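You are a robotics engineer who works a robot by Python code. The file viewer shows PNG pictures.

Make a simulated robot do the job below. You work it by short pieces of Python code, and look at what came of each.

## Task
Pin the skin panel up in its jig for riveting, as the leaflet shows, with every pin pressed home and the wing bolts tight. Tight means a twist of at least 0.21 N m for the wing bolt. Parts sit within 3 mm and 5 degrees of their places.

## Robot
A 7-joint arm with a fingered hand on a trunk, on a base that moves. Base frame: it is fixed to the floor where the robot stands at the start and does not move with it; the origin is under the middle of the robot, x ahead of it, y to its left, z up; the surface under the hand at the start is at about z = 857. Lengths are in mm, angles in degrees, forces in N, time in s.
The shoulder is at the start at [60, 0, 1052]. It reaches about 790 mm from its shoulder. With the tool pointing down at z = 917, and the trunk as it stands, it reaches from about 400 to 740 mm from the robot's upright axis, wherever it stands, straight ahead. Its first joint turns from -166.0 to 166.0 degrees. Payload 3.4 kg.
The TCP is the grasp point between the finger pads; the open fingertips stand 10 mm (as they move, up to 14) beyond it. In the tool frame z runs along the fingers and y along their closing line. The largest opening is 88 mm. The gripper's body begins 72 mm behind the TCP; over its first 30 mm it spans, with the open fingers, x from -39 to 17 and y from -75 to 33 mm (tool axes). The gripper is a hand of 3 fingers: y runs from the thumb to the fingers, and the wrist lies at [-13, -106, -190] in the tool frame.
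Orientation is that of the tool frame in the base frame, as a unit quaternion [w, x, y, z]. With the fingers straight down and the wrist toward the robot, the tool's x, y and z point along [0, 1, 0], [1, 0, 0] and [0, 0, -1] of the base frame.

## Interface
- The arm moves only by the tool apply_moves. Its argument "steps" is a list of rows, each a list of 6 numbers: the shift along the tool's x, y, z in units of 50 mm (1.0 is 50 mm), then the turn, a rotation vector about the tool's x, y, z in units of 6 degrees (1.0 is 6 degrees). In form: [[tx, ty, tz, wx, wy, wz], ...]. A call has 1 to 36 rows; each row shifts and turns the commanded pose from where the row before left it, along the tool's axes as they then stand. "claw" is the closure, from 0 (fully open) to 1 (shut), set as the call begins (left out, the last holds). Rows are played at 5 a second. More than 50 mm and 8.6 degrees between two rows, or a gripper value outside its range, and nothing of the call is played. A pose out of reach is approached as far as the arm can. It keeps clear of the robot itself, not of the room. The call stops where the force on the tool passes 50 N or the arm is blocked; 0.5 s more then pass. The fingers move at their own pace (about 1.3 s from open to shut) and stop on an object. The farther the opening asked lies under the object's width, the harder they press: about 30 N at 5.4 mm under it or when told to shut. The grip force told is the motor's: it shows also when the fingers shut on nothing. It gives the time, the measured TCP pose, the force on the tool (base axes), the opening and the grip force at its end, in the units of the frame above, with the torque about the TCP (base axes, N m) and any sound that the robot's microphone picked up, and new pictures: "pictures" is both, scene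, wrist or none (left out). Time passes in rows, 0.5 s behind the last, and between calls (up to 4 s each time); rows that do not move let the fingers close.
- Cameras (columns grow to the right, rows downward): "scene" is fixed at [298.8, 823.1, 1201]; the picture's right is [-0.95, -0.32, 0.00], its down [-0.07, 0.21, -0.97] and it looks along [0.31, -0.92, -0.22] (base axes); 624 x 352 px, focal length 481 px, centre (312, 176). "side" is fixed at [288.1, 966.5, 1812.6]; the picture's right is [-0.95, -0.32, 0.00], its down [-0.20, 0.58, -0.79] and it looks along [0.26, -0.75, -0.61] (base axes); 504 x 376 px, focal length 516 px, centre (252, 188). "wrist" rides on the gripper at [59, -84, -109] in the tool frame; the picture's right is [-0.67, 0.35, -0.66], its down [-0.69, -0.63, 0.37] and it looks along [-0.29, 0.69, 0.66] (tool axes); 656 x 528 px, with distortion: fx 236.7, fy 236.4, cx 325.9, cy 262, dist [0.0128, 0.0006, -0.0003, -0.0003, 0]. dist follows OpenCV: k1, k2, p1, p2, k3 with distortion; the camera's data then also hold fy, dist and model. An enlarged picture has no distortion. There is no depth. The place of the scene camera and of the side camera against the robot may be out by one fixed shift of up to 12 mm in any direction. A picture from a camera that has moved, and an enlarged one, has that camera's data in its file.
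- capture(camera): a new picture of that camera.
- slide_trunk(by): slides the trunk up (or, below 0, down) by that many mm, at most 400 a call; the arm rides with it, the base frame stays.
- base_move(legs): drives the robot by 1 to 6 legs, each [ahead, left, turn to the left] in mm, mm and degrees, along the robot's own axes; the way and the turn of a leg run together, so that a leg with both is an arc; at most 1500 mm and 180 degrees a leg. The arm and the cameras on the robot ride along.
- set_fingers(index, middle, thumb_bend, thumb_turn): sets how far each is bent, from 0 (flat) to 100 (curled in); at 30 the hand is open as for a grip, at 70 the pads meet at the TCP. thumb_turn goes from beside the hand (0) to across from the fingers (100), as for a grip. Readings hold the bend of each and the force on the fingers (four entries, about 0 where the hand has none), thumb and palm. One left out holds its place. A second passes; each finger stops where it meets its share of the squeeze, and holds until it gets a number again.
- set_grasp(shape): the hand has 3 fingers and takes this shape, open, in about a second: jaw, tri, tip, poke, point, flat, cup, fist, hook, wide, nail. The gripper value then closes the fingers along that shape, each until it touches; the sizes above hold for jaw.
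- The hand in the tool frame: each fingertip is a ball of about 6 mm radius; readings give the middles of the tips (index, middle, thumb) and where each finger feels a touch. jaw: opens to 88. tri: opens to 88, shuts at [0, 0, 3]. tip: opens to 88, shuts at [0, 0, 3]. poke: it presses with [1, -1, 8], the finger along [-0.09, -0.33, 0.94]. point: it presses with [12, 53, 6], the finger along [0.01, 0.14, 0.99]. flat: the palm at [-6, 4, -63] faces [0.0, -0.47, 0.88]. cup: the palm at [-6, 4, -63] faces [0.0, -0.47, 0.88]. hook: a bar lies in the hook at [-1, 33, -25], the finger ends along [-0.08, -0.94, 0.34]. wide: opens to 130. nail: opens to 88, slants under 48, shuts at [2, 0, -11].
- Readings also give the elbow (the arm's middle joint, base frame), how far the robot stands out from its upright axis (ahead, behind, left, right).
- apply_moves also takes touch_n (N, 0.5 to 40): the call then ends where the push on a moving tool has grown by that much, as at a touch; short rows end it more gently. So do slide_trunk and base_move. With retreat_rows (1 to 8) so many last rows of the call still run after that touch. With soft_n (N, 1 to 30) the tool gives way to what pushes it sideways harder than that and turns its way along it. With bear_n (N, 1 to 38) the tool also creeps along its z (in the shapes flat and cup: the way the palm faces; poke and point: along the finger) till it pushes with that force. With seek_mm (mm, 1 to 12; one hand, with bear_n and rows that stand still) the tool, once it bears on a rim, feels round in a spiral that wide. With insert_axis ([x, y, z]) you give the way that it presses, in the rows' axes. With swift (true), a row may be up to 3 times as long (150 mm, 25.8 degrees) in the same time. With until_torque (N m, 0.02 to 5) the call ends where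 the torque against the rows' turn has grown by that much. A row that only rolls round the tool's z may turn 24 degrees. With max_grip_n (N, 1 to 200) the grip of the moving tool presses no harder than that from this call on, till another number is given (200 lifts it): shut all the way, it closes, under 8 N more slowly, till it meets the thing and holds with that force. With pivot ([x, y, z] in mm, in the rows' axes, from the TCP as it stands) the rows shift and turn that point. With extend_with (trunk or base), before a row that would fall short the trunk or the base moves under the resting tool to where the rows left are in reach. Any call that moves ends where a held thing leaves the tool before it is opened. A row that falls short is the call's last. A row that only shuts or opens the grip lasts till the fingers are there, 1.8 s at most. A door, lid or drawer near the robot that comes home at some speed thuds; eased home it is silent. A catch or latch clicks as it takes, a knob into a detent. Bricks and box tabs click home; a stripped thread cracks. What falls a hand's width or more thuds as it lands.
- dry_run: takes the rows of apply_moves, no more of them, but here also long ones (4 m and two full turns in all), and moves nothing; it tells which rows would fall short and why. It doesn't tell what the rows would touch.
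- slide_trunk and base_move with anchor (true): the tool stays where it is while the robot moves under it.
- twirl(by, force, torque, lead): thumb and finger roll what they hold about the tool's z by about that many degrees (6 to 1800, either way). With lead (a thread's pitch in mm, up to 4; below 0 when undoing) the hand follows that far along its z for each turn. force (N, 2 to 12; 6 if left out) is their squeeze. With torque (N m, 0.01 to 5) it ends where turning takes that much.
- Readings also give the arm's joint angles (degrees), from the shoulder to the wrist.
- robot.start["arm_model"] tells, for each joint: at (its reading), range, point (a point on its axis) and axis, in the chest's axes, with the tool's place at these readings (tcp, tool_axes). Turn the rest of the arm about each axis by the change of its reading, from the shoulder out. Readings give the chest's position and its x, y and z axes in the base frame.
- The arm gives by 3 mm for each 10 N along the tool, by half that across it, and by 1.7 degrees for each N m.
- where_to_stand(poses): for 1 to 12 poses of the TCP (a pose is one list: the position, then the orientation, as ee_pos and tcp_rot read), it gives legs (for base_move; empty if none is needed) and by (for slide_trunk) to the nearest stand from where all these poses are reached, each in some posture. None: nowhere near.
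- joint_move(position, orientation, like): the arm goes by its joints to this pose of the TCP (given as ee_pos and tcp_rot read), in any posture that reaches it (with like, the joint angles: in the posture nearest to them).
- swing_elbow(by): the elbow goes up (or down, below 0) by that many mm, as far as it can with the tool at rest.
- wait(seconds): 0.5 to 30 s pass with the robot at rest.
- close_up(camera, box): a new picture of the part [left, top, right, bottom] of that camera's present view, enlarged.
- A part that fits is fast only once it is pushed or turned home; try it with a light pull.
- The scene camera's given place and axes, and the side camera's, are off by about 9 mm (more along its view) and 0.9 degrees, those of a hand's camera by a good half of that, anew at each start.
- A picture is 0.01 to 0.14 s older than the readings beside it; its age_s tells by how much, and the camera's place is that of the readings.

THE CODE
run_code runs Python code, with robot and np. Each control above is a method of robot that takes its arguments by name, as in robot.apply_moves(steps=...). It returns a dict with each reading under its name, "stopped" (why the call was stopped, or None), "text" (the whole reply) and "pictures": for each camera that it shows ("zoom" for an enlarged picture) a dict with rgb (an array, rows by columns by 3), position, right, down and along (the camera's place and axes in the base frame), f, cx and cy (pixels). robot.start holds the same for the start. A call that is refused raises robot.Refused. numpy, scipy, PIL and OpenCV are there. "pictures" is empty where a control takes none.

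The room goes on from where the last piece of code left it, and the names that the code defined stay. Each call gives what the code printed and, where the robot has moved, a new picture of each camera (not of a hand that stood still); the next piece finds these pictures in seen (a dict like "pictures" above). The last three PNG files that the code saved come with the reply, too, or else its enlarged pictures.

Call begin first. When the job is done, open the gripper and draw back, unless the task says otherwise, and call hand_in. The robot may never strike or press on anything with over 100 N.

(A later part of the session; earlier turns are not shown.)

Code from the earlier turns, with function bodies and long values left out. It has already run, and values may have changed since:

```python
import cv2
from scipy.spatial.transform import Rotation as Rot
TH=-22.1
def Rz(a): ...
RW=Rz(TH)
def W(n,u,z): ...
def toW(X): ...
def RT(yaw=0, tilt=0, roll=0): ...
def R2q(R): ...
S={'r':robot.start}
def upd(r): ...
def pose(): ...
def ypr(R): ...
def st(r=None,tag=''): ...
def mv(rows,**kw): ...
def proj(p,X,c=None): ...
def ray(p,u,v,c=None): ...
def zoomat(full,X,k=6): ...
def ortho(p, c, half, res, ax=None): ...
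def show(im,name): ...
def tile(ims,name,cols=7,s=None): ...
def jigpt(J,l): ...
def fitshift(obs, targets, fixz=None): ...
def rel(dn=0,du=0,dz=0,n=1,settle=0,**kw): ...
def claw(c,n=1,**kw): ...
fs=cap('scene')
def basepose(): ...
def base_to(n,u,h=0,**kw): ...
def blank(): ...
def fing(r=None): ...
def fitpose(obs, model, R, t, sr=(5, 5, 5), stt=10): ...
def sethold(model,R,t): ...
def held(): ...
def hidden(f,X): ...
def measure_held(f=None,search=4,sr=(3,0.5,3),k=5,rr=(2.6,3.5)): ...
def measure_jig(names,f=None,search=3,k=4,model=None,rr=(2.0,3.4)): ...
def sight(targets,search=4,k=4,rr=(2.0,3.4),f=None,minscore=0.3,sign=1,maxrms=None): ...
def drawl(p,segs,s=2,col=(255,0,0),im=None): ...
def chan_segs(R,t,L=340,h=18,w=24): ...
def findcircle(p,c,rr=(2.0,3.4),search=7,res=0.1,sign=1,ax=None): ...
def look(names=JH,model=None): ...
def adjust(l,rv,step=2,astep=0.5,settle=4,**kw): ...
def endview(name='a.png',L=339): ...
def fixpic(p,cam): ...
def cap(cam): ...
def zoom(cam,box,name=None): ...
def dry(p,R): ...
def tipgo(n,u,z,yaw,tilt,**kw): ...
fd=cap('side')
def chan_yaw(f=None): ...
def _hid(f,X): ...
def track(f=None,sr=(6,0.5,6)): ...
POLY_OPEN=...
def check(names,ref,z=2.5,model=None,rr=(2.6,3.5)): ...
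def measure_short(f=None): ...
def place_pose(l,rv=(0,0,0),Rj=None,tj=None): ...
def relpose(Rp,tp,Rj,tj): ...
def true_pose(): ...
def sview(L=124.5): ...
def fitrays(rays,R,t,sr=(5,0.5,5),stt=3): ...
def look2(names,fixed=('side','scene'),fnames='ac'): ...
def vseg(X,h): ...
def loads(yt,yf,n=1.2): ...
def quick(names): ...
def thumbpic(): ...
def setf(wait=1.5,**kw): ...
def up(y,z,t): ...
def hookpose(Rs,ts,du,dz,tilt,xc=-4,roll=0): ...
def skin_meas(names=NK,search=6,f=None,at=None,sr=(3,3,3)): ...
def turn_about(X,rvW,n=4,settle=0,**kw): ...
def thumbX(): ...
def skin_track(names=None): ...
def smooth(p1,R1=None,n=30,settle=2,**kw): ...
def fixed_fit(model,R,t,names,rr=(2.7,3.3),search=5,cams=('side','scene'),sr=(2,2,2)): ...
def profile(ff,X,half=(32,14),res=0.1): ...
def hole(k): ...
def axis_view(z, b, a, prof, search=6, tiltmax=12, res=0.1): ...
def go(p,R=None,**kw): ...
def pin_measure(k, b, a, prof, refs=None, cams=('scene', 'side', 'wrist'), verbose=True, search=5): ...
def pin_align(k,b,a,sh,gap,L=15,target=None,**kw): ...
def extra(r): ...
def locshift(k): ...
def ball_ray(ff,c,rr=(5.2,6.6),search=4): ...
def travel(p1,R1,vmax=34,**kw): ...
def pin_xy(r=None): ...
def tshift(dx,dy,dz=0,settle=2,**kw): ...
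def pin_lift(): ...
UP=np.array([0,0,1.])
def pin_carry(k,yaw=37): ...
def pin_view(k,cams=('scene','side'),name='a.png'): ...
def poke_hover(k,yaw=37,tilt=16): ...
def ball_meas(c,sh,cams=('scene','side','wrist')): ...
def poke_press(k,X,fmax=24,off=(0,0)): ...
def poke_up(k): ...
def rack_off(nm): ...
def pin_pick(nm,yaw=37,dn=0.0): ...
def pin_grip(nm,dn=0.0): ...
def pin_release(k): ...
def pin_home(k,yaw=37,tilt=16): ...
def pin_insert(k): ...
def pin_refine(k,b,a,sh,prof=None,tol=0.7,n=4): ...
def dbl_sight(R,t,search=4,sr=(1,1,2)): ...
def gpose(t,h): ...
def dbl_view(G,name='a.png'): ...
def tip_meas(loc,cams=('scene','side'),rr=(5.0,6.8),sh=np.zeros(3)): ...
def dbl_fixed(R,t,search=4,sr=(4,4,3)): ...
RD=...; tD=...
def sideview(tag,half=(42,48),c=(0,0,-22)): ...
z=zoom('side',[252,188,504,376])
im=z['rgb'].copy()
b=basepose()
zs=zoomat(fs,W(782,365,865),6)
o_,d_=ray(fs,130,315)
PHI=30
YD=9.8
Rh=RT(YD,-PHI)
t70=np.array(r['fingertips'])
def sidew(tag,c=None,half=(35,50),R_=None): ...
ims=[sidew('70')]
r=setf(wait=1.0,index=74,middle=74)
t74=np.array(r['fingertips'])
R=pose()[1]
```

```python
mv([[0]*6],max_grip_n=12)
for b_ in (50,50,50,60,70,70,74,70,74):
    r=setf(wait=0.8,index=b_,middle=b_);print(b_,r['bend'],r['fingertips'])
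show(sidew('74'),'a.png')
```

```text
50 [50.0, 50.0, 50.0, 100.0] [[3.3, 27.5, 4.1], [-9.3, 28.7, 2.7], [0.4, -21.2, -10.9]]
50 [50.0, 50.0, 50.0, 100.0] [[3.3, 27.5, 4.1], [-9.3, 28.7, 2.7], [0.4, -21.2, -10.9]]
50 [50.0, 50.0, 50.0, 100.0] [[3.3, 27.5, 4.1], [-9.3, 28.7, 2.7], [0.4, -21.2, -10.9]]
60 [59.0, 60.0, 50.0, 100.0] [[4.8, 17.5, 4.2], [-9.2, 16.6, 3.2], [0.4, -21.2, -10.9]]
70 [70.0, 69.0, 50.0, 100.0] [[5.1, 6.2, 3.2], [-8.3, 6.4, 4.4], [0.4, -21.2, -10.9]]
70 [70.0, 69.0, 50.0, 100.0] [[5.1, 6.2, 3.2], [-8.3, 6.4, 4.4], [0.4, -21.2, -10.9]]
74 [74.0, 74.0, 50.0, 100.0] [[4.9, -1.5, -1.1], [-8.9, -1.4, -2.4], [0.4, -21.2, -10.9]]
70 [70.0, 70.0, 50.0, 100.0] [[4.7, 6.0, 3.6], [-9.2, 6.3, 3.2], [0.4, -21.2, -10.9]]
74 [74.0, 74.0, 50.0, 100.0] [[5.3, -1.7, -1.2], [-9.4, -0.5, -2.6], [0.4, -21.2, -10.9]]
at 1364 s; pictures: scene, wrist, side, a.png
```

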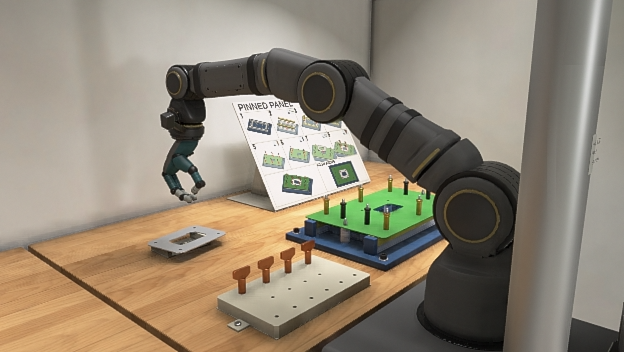

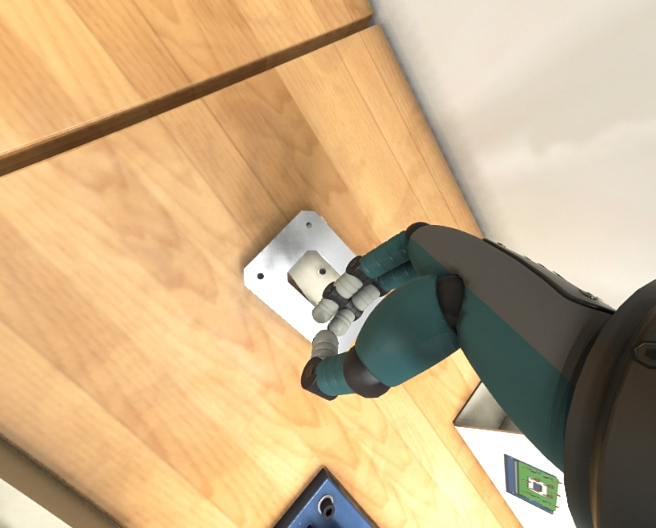

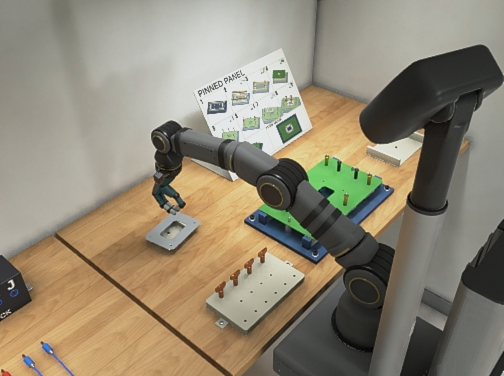

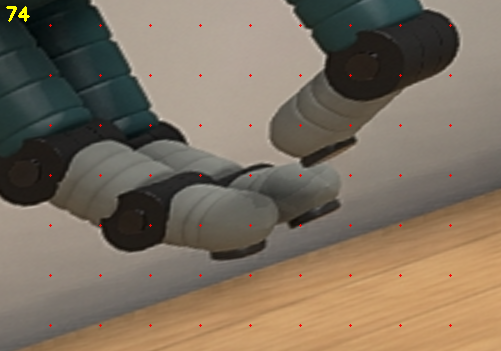

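```python
setf(wait=0.6,index=66,middle=66);setf(wait=0.6,index=70,middle=70);fing()
TIP70=np.array([0,6.1,3.4])
def hpose(R,t,n,z,u=4.0): return t+R@np.array([n,u,z])-Rh@TIP70
POLY=POLY_OPEN
go(hpose(RD,tD,-11.7,22),Rh,step=10,settle=2);st();print(S['r']['joint angles'])
R1,t1=dbl_sight(RD,tD,sr=(0.2,0.2,0.3))
go(hpose(RD,t1,-11.7,8),Rh,step=4,settle=2,touch_n=2);st()
R1,t1=dbl_sight(RD,t1,sr=(0.2,0.2,0.3))
def tipnow(t): p,R=pose();return RD.T@(p+R@TIP70-t)
print('tip',tipnow(t1))
go(hpose(RD,t1,-11.7,-3),Rh,step=2,settle=2,touch_n=2);st();fing()
R1,t1=dbl_sight(RD,t1,sr=(0.2,0.2,0.3));print('tip',tipnow(t1))
G=tD+RD@[-25,0,0];dbl_view(G)
```

```text
tips [[4.8, 5.9, 4.4], [-9.1, 6.2, 3.5], [0.4, -21.2, -10.9]] ff [0.0, 0.0, 0.0, 0.0, 0.0, 0.0] touch None bend [69.0, 70.0, 50.0, 100.0]
 W [752.7 359.3 903.1] ypr [  9.8 -29.8   0.1] F [ 0.2 -0.2 -0.1] M [ 0.    0.   -0.01] w 16.3 gf 0.1 stop: None 
[-6.4, 58.7, -1.0, 41.0, 1.6, 73.1, -4.3]
dbl ['p1', 'p2'] [768.79 358.42 873.26] [-0.    0.02  9.7 ] 0.0
 W [754.5 360.  886.9] ypr [  9.5 -30.2  -0.3] F [ 0.   0.  -0.7] M [ 0.03  0.04 -0.01] w 16.3 gf 0.0 stop: None 
dbl ['p1', 'p2'] [769.53 358.41 873.23] [-0.    0.02  9.76] 0.0
tip [-11.     4.1    7.65]
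 W [753.  359.6 876.1] ypr [ 10.2 -30.   -0. ] F [ 0.   0.4 -0.1] M [-0.01 -0.02 -0.02] w 16.3 gf 0.0 stop: None 
   tips [[4.8, 5.9, 4.4], [-9.1, 6.2, 3.5], [0.4, -21.2, -10.9]] ff [0.0, 0.0, 0.0, 0.0, 0.1, 0.1] touch None bend [69.0, 70.0, 50.0, 100.0]
dbl ['p1', 'p2'] [768.57 359.04 872.97] [-0.    0.02  9.8 ] 0.0
tip [-11.62   3.25  -2.86]
at 1372 s; pictures: scene, wrist, side, a.png
```

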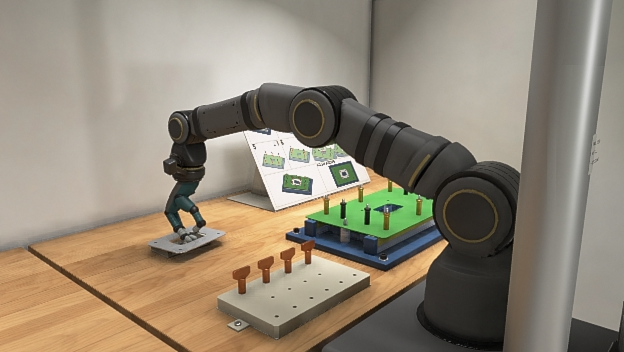

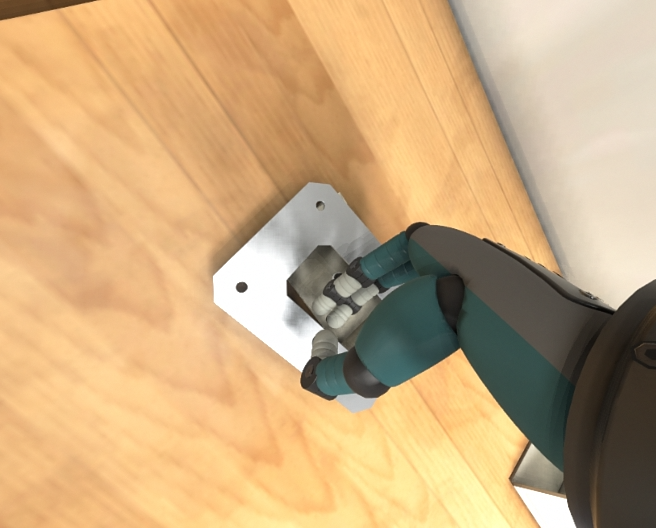

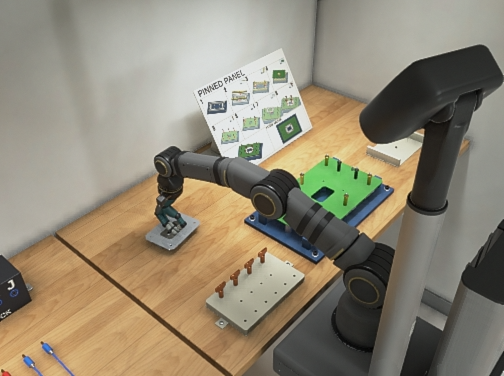

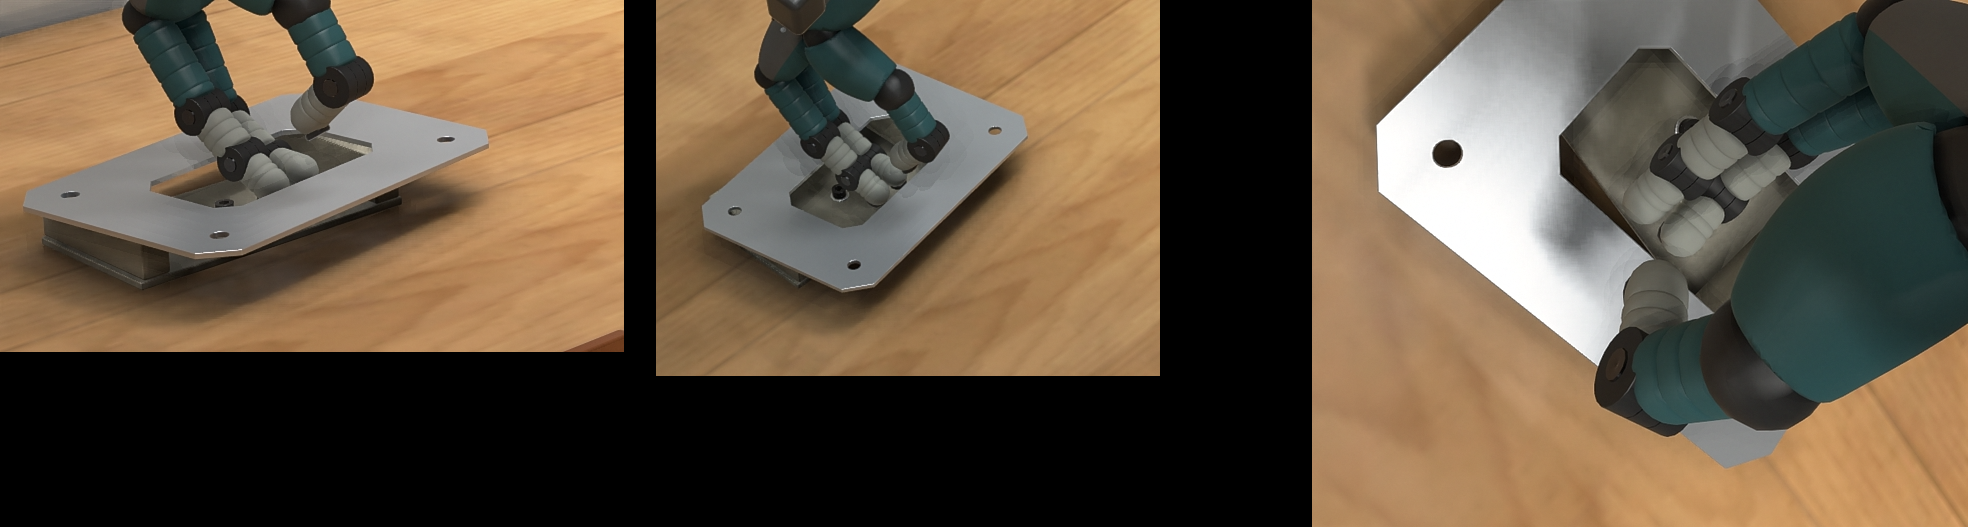

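```python
def path_rel(ds,Rf=None,settle=2,**kw):
    R=pose()[1];Rf=RD if Rf is None else Rf
    rows=[[float(x) for x in R.T@(Rf@np.array(d,float))/50]+[0,0,0] for d in ds]
    r=mv(rows+[[0]*6]*settle,**kw)
    if r['stopped']: print('STOPPED',r['stopped'])
    return r
path_rel([(-0.7,0.4,-1.4),(-0.7,0.3,-1.3),(-1.2,0,-1.2),(-1.3,0,-1.1),(-1.7,0,-0.8),(-1.8,0,-0.6)],touch_n=2);st();fing()
R1,t1=dbl_sight(RD,t1,sr=(0.5,0.5,0.5));print('tip',tipnow(t1))
tp=tipnow(t1)
path_rel([((-24-tp[0])/3,0,(-9.3-tp[2])/3)]*3,touch_n=2);st();fing()
R1,t1=dbl_sight(RD,t1,sr=(0.5,0.5,0.5));print('tip',tipnow(t1))
Rd,td=dbl_fixed(RD,tD)
dbl_view(G)
```

```text
STOPPED stopped in row 6: the force on the tool changed by as much as was asked; the commanded pose now lies on the row's line, as far along as the tool got
 W [749.5 359.1 872.7] ypr [ 10.2 -29.7   0. ] F [-0.3 -0.4  1.6] M [-0.01 -0.1   0.03] w 16.6 gf 2.6 stop: stopped in row 6: the force on the tool changed by as much as was asked; the commanded pose now lies on the row's line, as far along as the tool got 
   tips [[4.7, 7.1, 4.1], [-7.9, 7.0, 3.1], [0.4, -21.2, -10.9]] ff [0.5, 4.8, 0.1, 0.0, 0.1, 0.0] touch [[4.1, 1.0, 1.0], [-8.0, 37.4, -21.2], None] bend [68.0, 70.0, 50.0, 100.0]
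dbl ['p1', 'p2'] [772.72 359.18 872.55] [-0.02  0.1  10.34] 0.01
tip [-19.29   3.85  -5.83]
STOPPED stopped in row 3: the force on the tool changed by as much as was asked; the commanded pose now lies on the row's line, as far along as the tool got
 W [748.6 359.6 869.5] ypr [ 10.  -29.7   0.1] F [ 0.4  0.9 -0.3] M [-0.01 -0.01 -0.02] w 16.6 gf 0.4 stop: stopped in row 3: the force on the tool changed by as much as was asked; the commanded pose now lies on the row's line, as far along as the tool got 
   tips [[4.0, 7.0, 2.9], [-8.9, 8.6, 2.2], [0.4, -21.2, -10.9]] ff [0.5, 0.2, 0.1, 0.1, 0.0, 0.0] touch [[5.2, 3.9, -2.4], None, None] bend [69.0, 68.0, 50.0, 100.0]
dbl ['p1', 'p2'] [776.01 361.12 871.93] [-0.03  0.13 10.98] 0.01
tip [-23.65   3.15  -8.43]
Traceback (most recent call last):
  File "code166", line 12, in <module>
    Rd,td=dbl_fixed(RD,tD)
          ~~~~~~~~~^^^^^^^
  File "code156", line 7, in dbl_fixed
    if len(rays)<4: raise RuntimeError('too few')
                    ^^^^^^^^^^^^^^^^^^^^^^^^^^^^^
RuntimeError: too few
at 1375 s; pictures: scene, wrist, side, 2650_zoom.png, 2651_zoom.png, 2652_zoom.png
```

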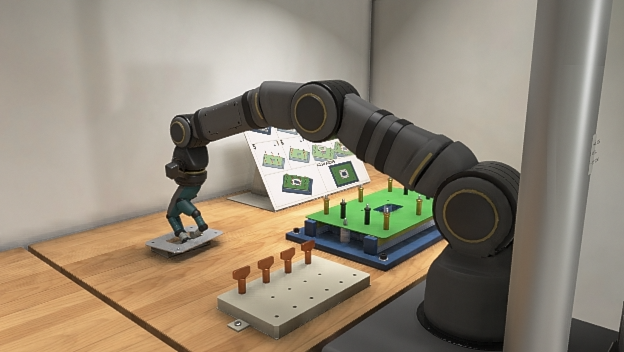

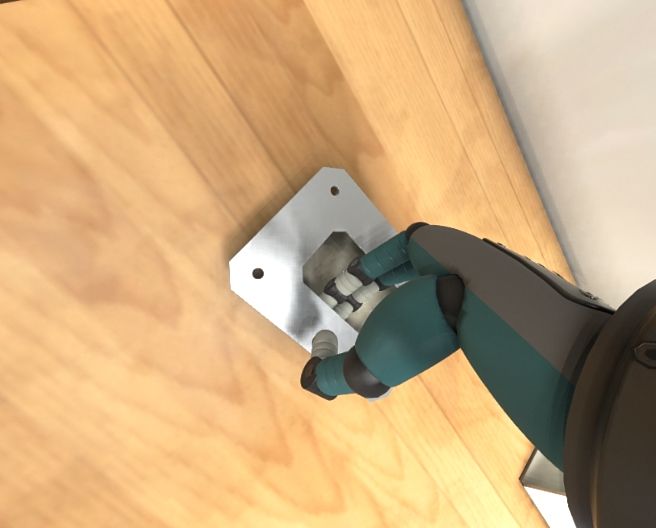

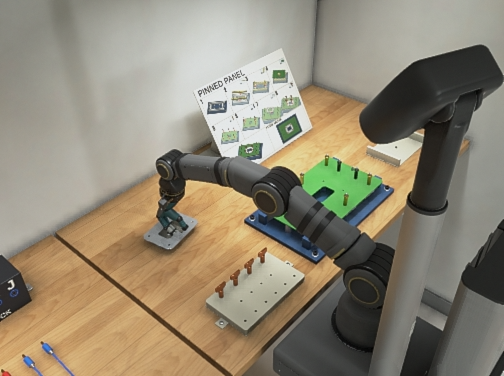

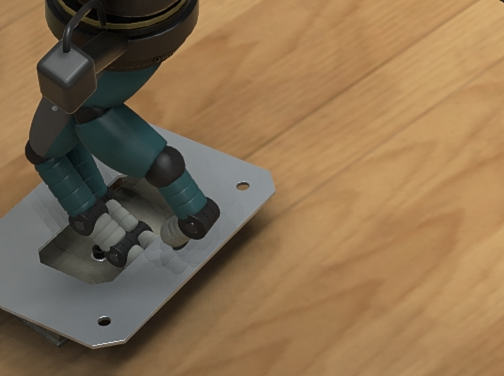

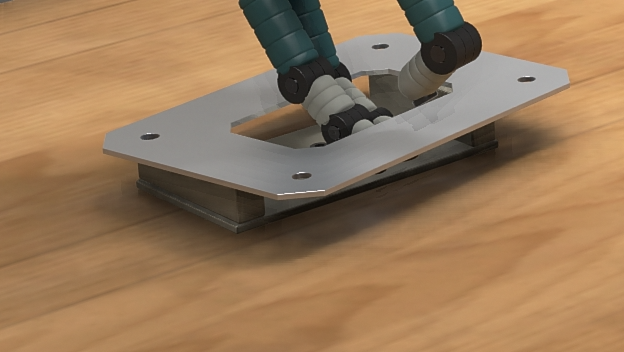

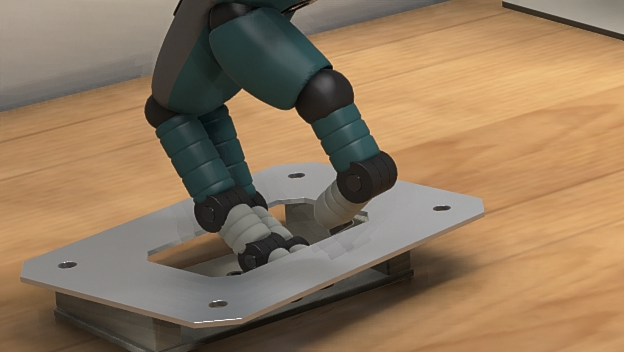

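```python
Rd,td=dbl_fixed(RD@Rz(1.2),W(775.5,360.6,873.7));RD,tD=Rd,td
r=setf(wait=0.8,index=72,middle=71.7);st();fing()
Rd,td=dbl_fixed(Rd@Rot.from_euler('y',3,degrees=True).as_matrix(),td+[0,0,2])
r=setf(wait=0.8,index=74,middle=73.6);st();fing()
Rd,td=dbl_fixed(Rd@Rot.from_euler('y',2,degrees=True).as_matrix(),td+[0,0,2])
p,R=pose();print('plate in tool',R.T@(td-p),'tips in plate',[(Rd.T@(p+R@np.array(x)-td)).round(1) for x in S['r']['fingertips']])
dbl_view(G)
```

```text
fixed 7 [774.74 360.17 873.71] [-0.01 -0.01 10.69] max 0.17
 W [748.7 359.4 869.6] ypr [ 10.  -29.7   0.1] F [ 0.5 -0.1  0.4] M [-0.   -0.02 -0.01] w 10.3 gf 1.0 stop: None 
   tips [[5.4, 1.4, 0.6], [-7.4, 5.6, 2.4], [0.4, -21.2, -10.9]] ff [0.6, 0.4, 0.1, 0.0, 0.1, 0.0] touch [[5.8, -0.2, -6.4], [-8.3, 38.6, -25.9], None] bend [72.0, 71.0, 50.0, 100.0]
fixed 7 [774.05 360.4  875.32] [ 0.44  3.03 13.78] max 1.25
 W [748.7 359.5 869.5] ypr [  9.9 -29.8  -0.1] F [ 0.2 -1.4 -0.4] M [0.01 0.01 0.  ] w 9.6 gf 0.1 stop: None 
   tips [[5.1, 1.7, -1.4], [-9.7, -0.5, -1.5], [0.4, -21.2, -10.9]] ff [0.1, 0.1, 0.0, 0.1, 0.0, 0.0] touch None bend [73.0, 73.0, 50.0, 100.0]
fixed 7 [773.83 361.76 877.78] [ 0.76  5.92 13.82] max 0.14
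plate in tool [ -2.1   17.73 -19.71] tips in plate [array([-21.6,   8.5, -10.4]), array([-24.5,  -6.1,  -9.1]), array([-38.9,   5.3,   7.7])]
at 1380 s; pictures: scene, wrist, side, a.png
```

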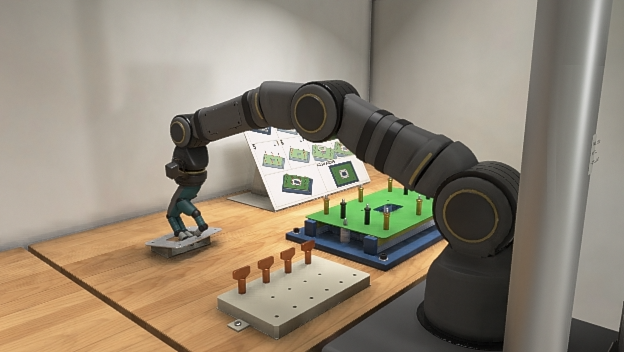

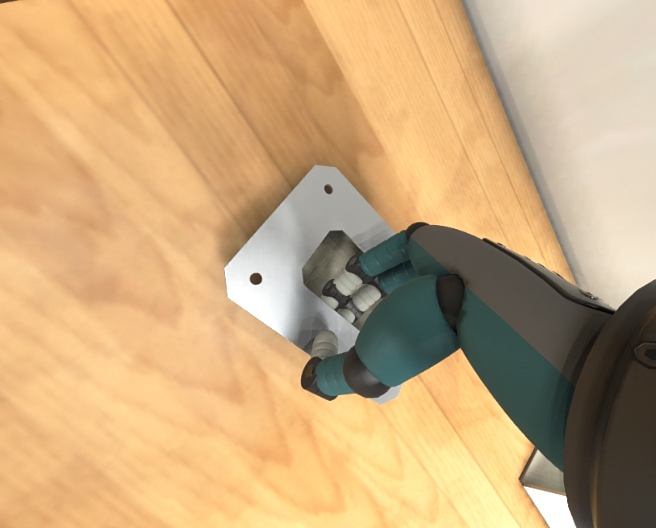

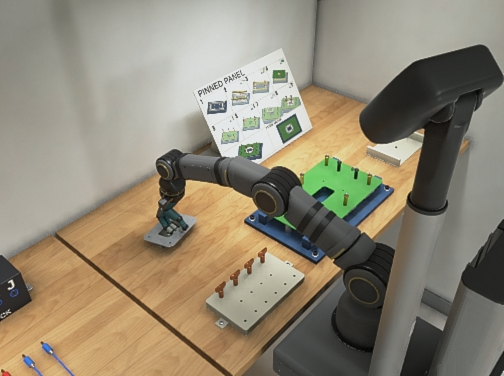

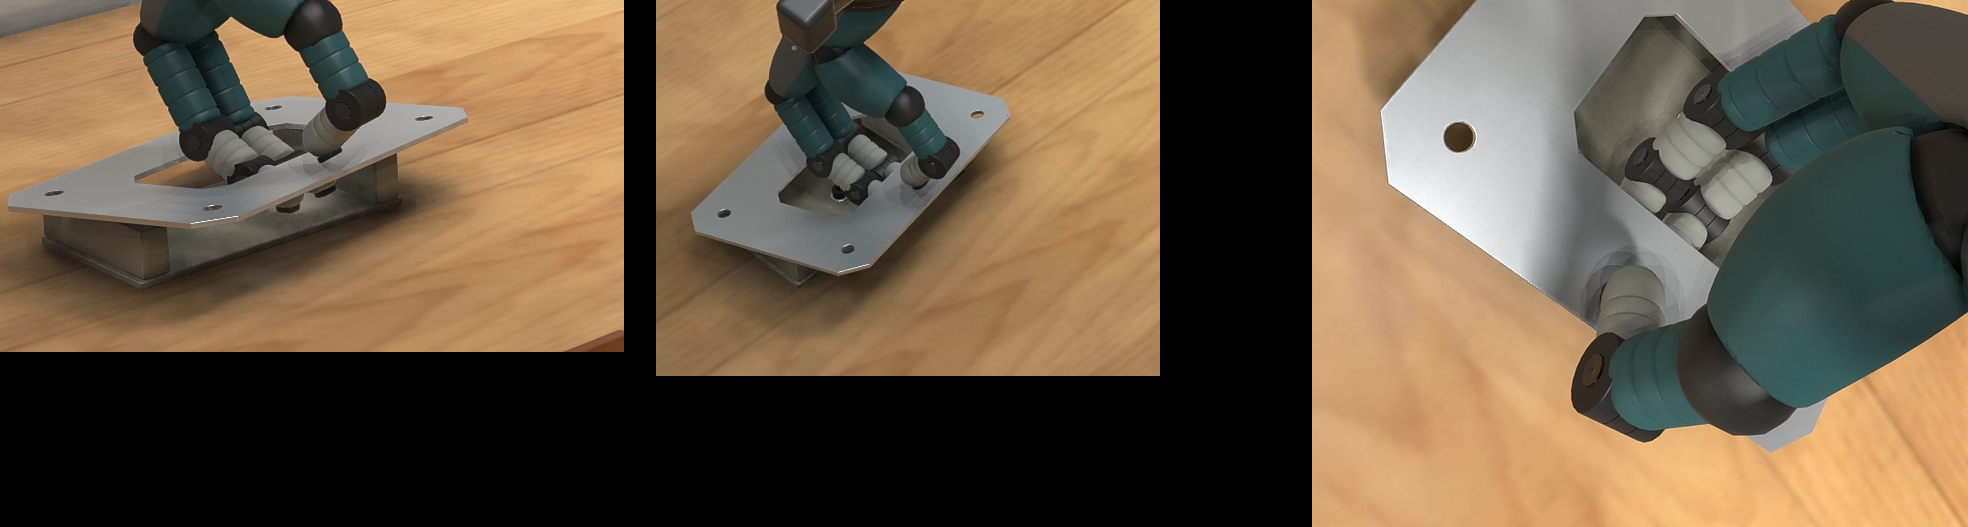

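```python
def dstate(Rd,td,dz=0):
    Rd,td=dbl_fixed(Rd,td+[0,0,dz],search=5,sr=(5,5,4))
    p,R=pose();print('   tips in plate',[(Rd.T@(p+R@np.array(x)-td)).round(1) for x in S['r']['fingertips']],S['r']['finger forces']);return Rd,td
r=setf(wait=0.8,index=74.2);fing();Rd,td=dstate(Rd,td)
path_rel([(-0.7,0,1)]*3);st();Rd,td=dstate(Rd,td,2)
path_rel([(0,0,1)]*3);st();Rd,td=dstate(Rd,td,2.5)
dbl_view(G)
```

```text
tips [[4.0, -0.1, -1.4], [-9.4, 0.0, -1.7], [0.4, -21.2, -10.9]] ff [0.2, 0.0, 0.0, 0.0, 0.0, 0.1] touch None bend [73.0, 73.0, 50.0, 100.0]
fixed 7 [773.19 360.81 877.83] [ 0.71  5.94 14.11] max 0.14
   tips in plate [array([-22.4,   8.4,  -9.6]), array([-23.1,  -4.9,  -9.1]), array([-38. ,   6.3,   7.7])] [0.2, 0.0, 0.0, 0.0, 0.0, 0.1]
 W [746.4 359.3 872.9] ypr [  9.9 -29.8  -0.1] F [ 0.5  0.9 -0.2] M [-0.01 -0.   -0.04] w 8.4 gf 0.5 stop: None 
Traceback (most recent call last):
  File "code168", line 5, in <module>
    path_rel([(-0.7,0,1)]*3);st();Rd,td=dstate(Rd,td,2)
                                        ~~~~~~^^^^^^^^^
  File "code168", line 2, in dstate
    Rd,td=dbl_fixed(Rd,td+[0,0,dz],search=5,sr=(5,5,4))
          ~~~~~~~~~^^^^^^^^^^^^^^^^^^^^^^^^^^^^^^^^^^^^
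  File "code156", line 7, in dbl_fixed
    if len(rays)<4: raise RuntimeError('too few')
                    ^^^^^^^^^^^^^^^^^^^^^^^^^^^^^
RuntimeError: too few
at 1384 s; pictures: scene, wrist, side, 2680_zoom.png, 2681_zoom.png, 2682_zoom.png
```

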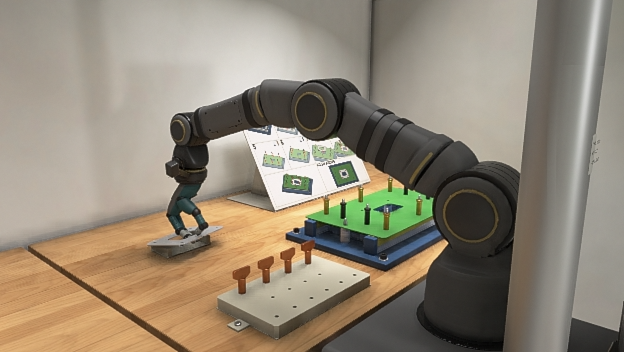

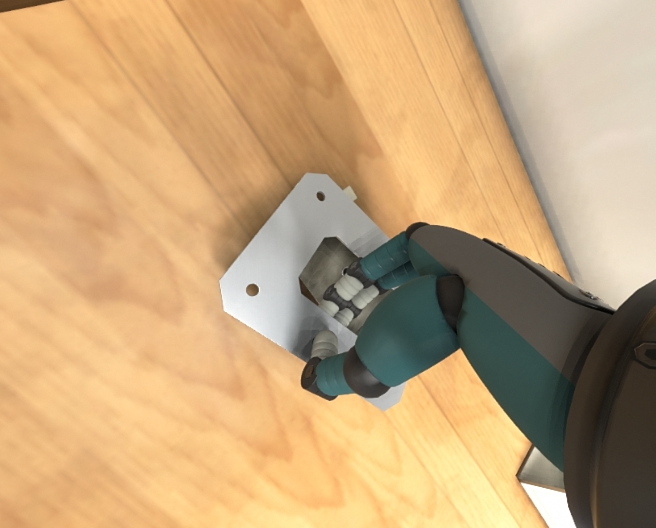

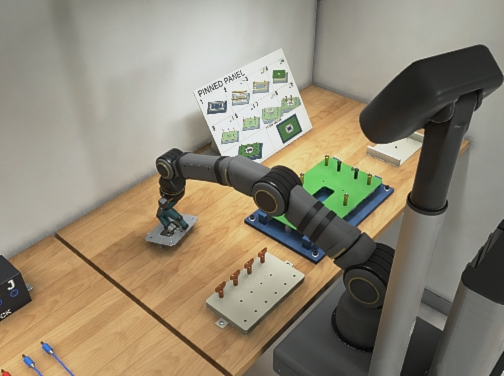

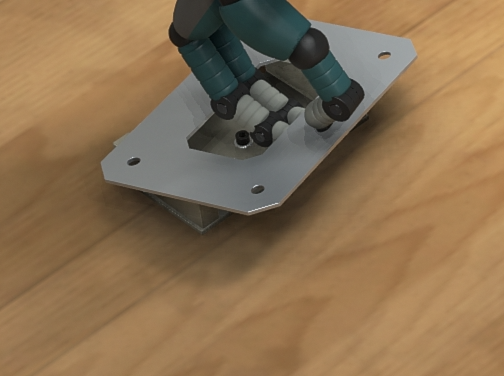

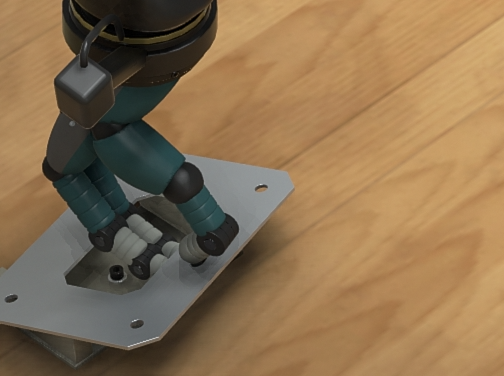

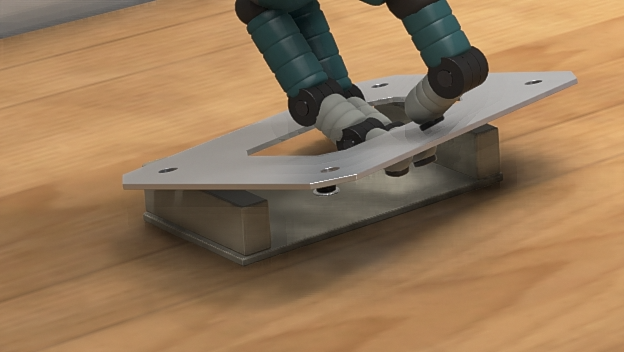

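```python
fing()
Rg_=RW@Rz(13)@Rot.from_euler('y',7.5,degrees=True).as_matrix()
Rd,td=dbl_fixed(Rg_,W(767.5,359.5,879),search=7,sr=(5,5,4))
Rd,td=dstate(Rd,td)
f=cap('wrist');R1,t1=dbl_sight(Rd,td,sr=(0.3,0.3,0.3))
p,R=pose();print('tips in plate (wrist)',[(R1.T@(p+R@np.array(x)-t1)).round(1) for x in S['r']['fingertips']])
z3=zoomat(f,t1,3);zs=zoomat(fs,td,6);zd=zoomat(fd,td,6)
big_=lambda z,box,s=2: cv2.resize(z['rgb'][box[1]:box[3],box[0]:box[2]],None,fx=s,fy=s,interpolation=cv2.INTER_CUBIC)
tile([z3['rgb'],big_(zs,(180,40,500,260)),big_(zd,(130,80,370,300))],'a.png',cols=3)
```

```text
tips [[5.1, -0.1, -0.7], [-9.4, 0.0, -1.7], [0.4, -21.2, -10.9]] ff [0.4, 0.1, 0.1, 0.0, 0.0, 0.1] touch [[4.1, -0.9, -6.8], None, None] bend [74.0, 73.0, 50.0, 100.0]
fixed 4 [769.58 360.49 880.37] [ 0.56  9.58 15.52] max 0.07
fixed 7 [769.32 360.55 880.6 ] [ 0.64  9.58 15.57] max 0.18
   tips in plate [array([-20.2,   9.7, -10.8]), array([-21.2,  -4.7,  -9.6]), array([-36.8,   7. ,   6.2])] [0.4, 0.1, 0.1, 0.0, 0.0, 0.1]
dbl ['p1', 'p2'] [768.91 360.99 879.91] [ 0.64  9.61 15.78] 0.01
tips in plate (wrist) [array([-20. ,   9.3, -10.1]), array([-21.1,  -5.2,  -8.9]), array([-36.7,   6.5,   6.9])]
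at 1384 s; pictures: a.png
```

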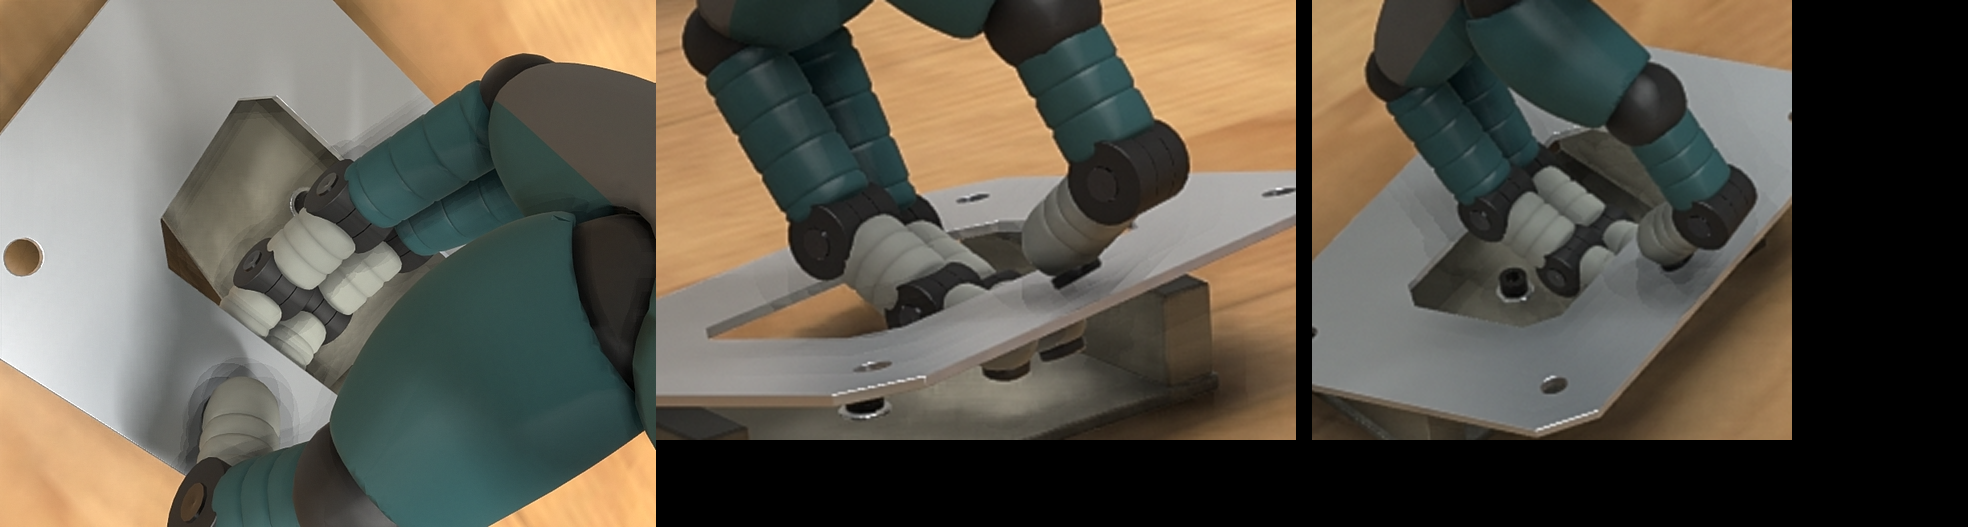

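```python
def dall(Rd,td,search=6):
    Rd,td=dbl_fixed(Rd,td,search=search,sr=(5,5,4))
    R1,t1=dbl_sight(Rd,td,sr=(0.2,0.2,0.3));p,R=pose()
    TP=np.array([R1.T@(p+R@np.array(x)-t1) for x in S['r']['fingertips']])
    print('   tips in plate',TP.round(1).tolist(),S['r']['finger forces'],'tcp',(R1.T@(p-t1)).round(1),'ypr',ypr(R).round(1));return Rd,td
def RP(yaw,pit): return RW@Rz(yaw)@Rot.from_euler('y',pit,degrees=True).as_matrix()
path_rel([(0.2,0,-1.25)]*4,touch_n=3);st();Rd,td=dall(RP(15.5,5),W(770.5,360.8,877.2))
path_rel([(0,0,-1.25)]*4,touch_n=3);st();Rd,td=dall(RP(15.5,1),td+W(1,0,-2.8))
fing();dbl_view(G)
```

```text
W [748.3 360.  867.7] ypr [  9.9 -29.8  -0.1] F [ 0.1  0.7 -0.8] M [-0.03 -0.03  0.01] w 7.5 gf 0.0 stop: None 
fixed 7 [772.78 361.57 876.08] [ 0.49  3.45 17.04] max 0.82
dbl ['p1', 'p2'] [774.68 362.03 874.64] [ 0.48  3.44 16.9 ] 0.0
   tips in plate [[-25.4, 10.8, -7.5], [-24.6, -3.3, -8.2], [-39.4, 7.8, 10.7]] [0.3, 0.0, 0.0, 0.0, 0.0, 0.0] tcp [-25.4   5.6  -8.5] ypr [ 10.1 -29.9   0.2]
 W [747.9 357.7 862.8] ypr [ 10.  -29.7   0.1] F [ 0.7 -0.1 -0.4] M [-0.03  0.02 -0.01] w 6.9 gf 0.4 stop: None 
fixed 6 [772.7  361.11 875.22] [-0.12  1.4  17.51] max 0.76
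dbl ['p1', 'p2'] [774.13 360.2  873.22] [-0.12  1.42 17.83] 0.01
   tips in plate [[-26.5, 10.0, -9.6], [-24.8, -3.2, -10.9], [-38.8, 7.9, 8.6]] [0.5, 0.4, 0.0, 0.0, 0.1, 0.1] tcp [-25.5   5.7 -11.1] ypr [ 10.1 -29.9  -0.1]
   tips [[4.1, -2.1, -0.5], [-8.7, 1.6, -1.1], [0.4, -21.2, -10.9]] ff [0.5, 0.4, 0.0, 0.0, 0.1, 0.1] touch [[4.8, -1.2, -8.9], [-7.7, 37.5, -32.7], None] bend [74.0, 73.0, 50.0, 100.0]
at 1389 s; pictures: scene, wrist, side, a.png
```

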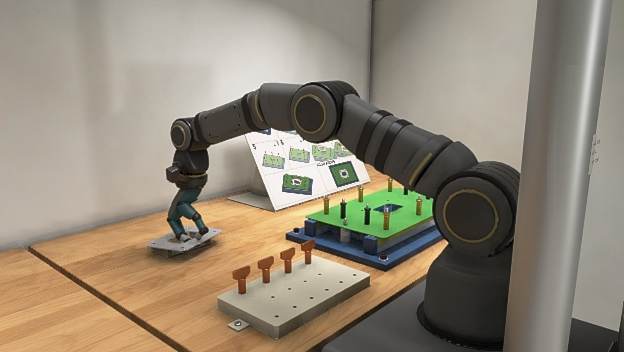

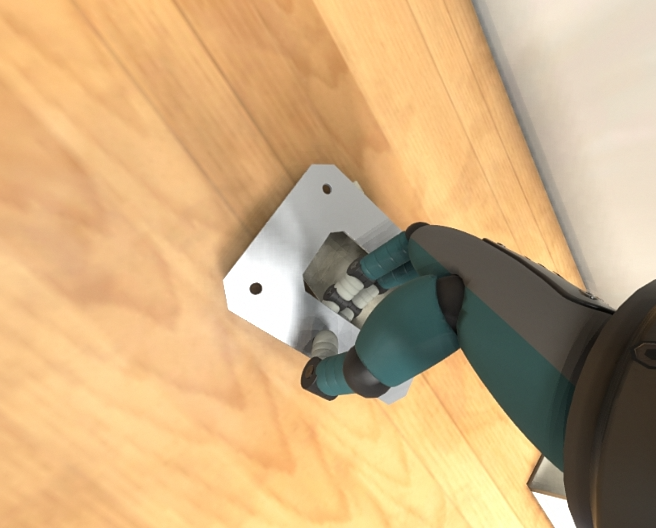

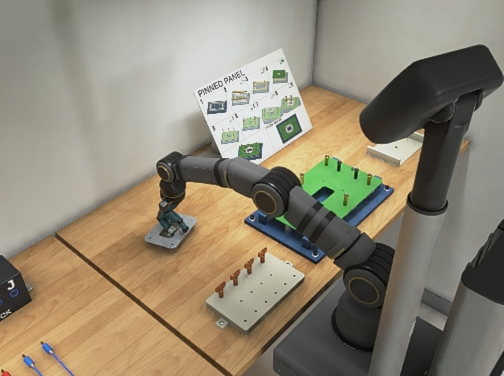

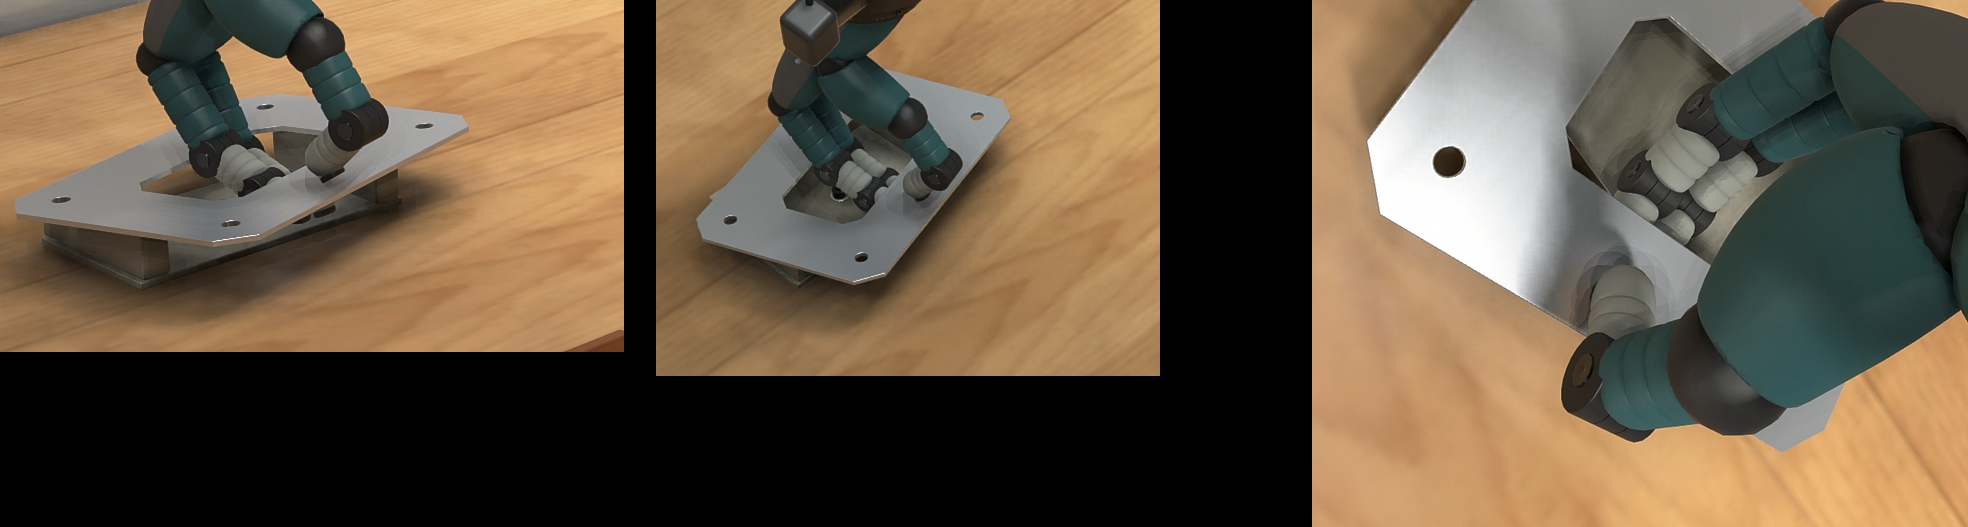

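```python
RD=RP(17.6,0)
path_rel([(0,0,-0.7)]*2+[(-0.9,-0.7,0)]*3,touch_n=3);st();Rd,td=dall(RP(17.6,0),W(773,360.8,873.9));fing()
r=setf(wait=0.8,index=75.2,middle=74.8);fing();Rd,td=dall(Rd,td+[0,0,1])
dbl_view(G)
```

```text
W [745.5 355.7 862.1] ypr [ 10.  -29.7   0.1] F [ 0.2  0.7 -0.4] M [-0.03 -0.02 -0.02] w 7.0 gf 0.4 stop: None 
fixed 7 [772.52 359.64 873.95] [ 0.04  0.34 18.46] max 0.17
dbl ['p1', 'p2'] [773.05 359.5  872.64] [ 0.04  0.34 18.55] 0.0
   tips in plate [[-28.2, 9.5, -9.2], [-26.9, -3.6, -9.7], [-40.1, 7.5, 9.2]] [0.2, 0.0, 0.0, 0.0, 0.0, 0.0] tcp [-27.2   5.2 -10.7] ypr [ 10.  -29.8   0. ]
   tips [[4.1, -2.1, -0.5], [-8.6, 0.9, -1.7], [0.4, -21.2, -10.9]] ff [0.2, 0.0, 0.0, 0.0, 0.0, 0.0] touch [[4.7, 0.3, -9.8], None, None] bend [74.0, 73.0, 50.0, 100.0]
   tips [[3.7, -3.6, -2.5], [-8.1, -0.1, -1.9], [0.4, -21.2, -10.9]] ff [0.7, 0.0, 0.1, 0.1, 0.2, 0.0] touch [[4.7, -1.8, -11.1], None, None] bend [75.0, 74.0, 50.0, 100.0]
fixed 7 [771.1  359.46 874.84] [ 0.14  1.67 19.08] max 0.17
dbl ['p1', 'p2'] [771.59 359.37 873.58] [ 0.14  1.68 19.19] 0.0
   tips in plate [[-26.9, 9.0, -8.4], [-26.1, -3.1, -10.5], [-38.9, 7.6, 7.4]] [0.7, 0.0, 0.1, 0.1, 0.2, 0.0] tcp [-25.6   5.  -12.3] ypr [ 10.  -29.8   0. ]
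at 1392 s; pictures: scene, wrist, side, a.png
```

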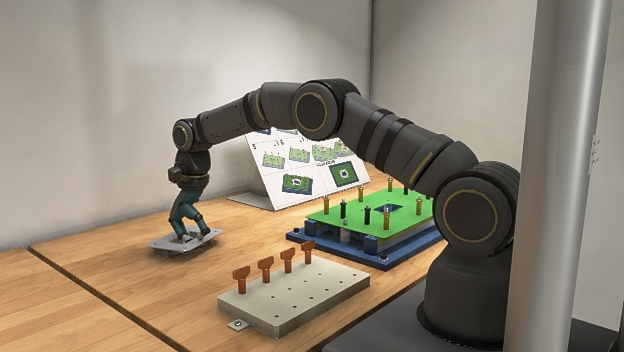

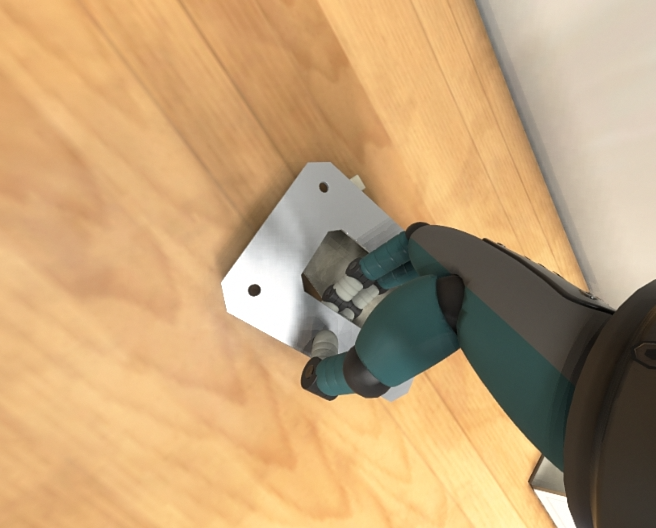

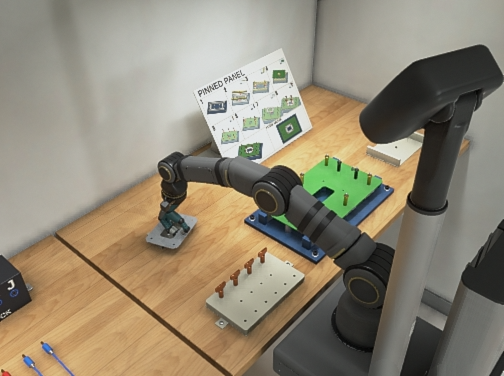

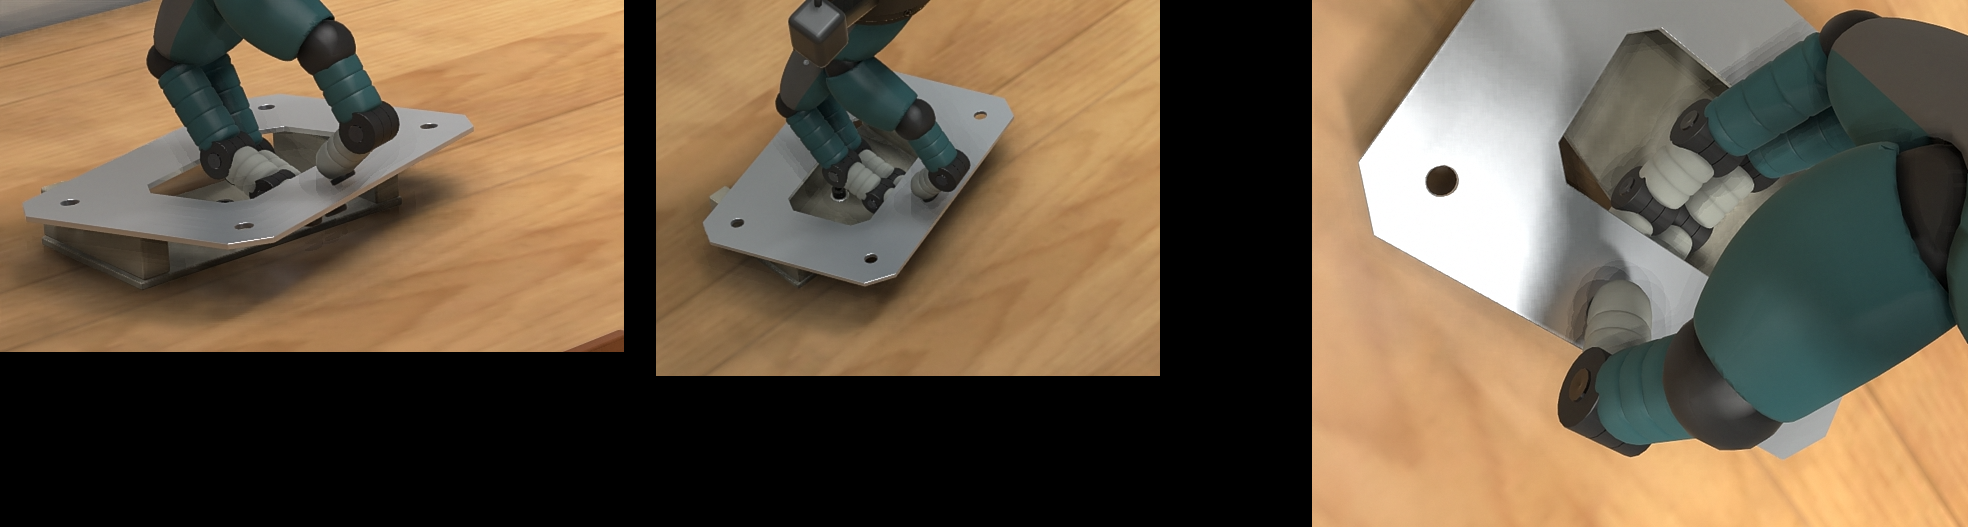

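```python
r=setf(wait=0.8,middle=75.8);fing();Rd,td=dall(Rd,td)
path_rel([(0,0,0.7)]*4);st();Rd,td=dall(Rd,td+[0,0,2.2]);fing()
dbl_view(G)
```

```text
tips [[5.3, -3.2, -2.9], [-7.9, -2.4, -3.5], [0.4, -21.2, -10.9]] ff [0.9, 0.5, 0.0, 0.0, 0.8, 0.0] touch [[3.7, -0.5, -12.4], [-9.1, -4.5, -9.4], [0.7, -17.3, -4.5]] bend [75.0, 75.0, 50.0, 100.0]
fixed 7 [772.35 359.95 874.88] [ 0.38  1.56 18.  ] max 0.14
dbl ['p1', 'p2'] [772.77 359.8  873.52] [ 0.37  1.56 18.07] 0.0
   tips in plate [[-27.7, 9.9, -8.2], [-28.6, -3.3, -8.0], [-40.3, 6.8, 7.4]] [0.9, 0.5, 0.0, 0.0, 0.8, 0.0] tcp [-27.    4.4 -12.3] ypr [ 10.  -29.8   0. ]
 W [745.9 357.5 864.4] ypr [  9.9 -29.8  -0.1] F [-0.2 -0.4 -0.8] M [-0.01 -0.01  0.02] w 4.4 gf 0.9 stop: None 
fixed 7 [772.09 361.16 877.46] [-0.05  1.27 19.18] max 0.17
dbl ['p1', 'p2'] [773.47 362.37 876.16] [-0.05  1.28 19.32] 0.01
   tips in plate [[-27.9, 9.9, -8.3], [-27.6, -3.1, -7.4], [-40.5, 7.0, 7.3]] [0.8, 0.6, 0.0, 0.1, 0.8, 0.0] tcp [-27.4   4.5 -12.4] ypr [ 10.1 -29.9  -0. ]
   tips [[5.3, -3.2, -2.9], [-7.5, -1.5, -4.8], [0.4, -21.2, -10.9]] ff [0.8, 0.6, 0.0, 0.1, 0.8, 0.0] touch [[5.5, -0.2, -12.3], [-7.8, -3.4, -8.7], [-1.4, -16.1, -5.7]] bend [75.0, 75.0, 50.0, 100.0]
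at 1396 s; pictures: scene, wrist, side, a.png
```

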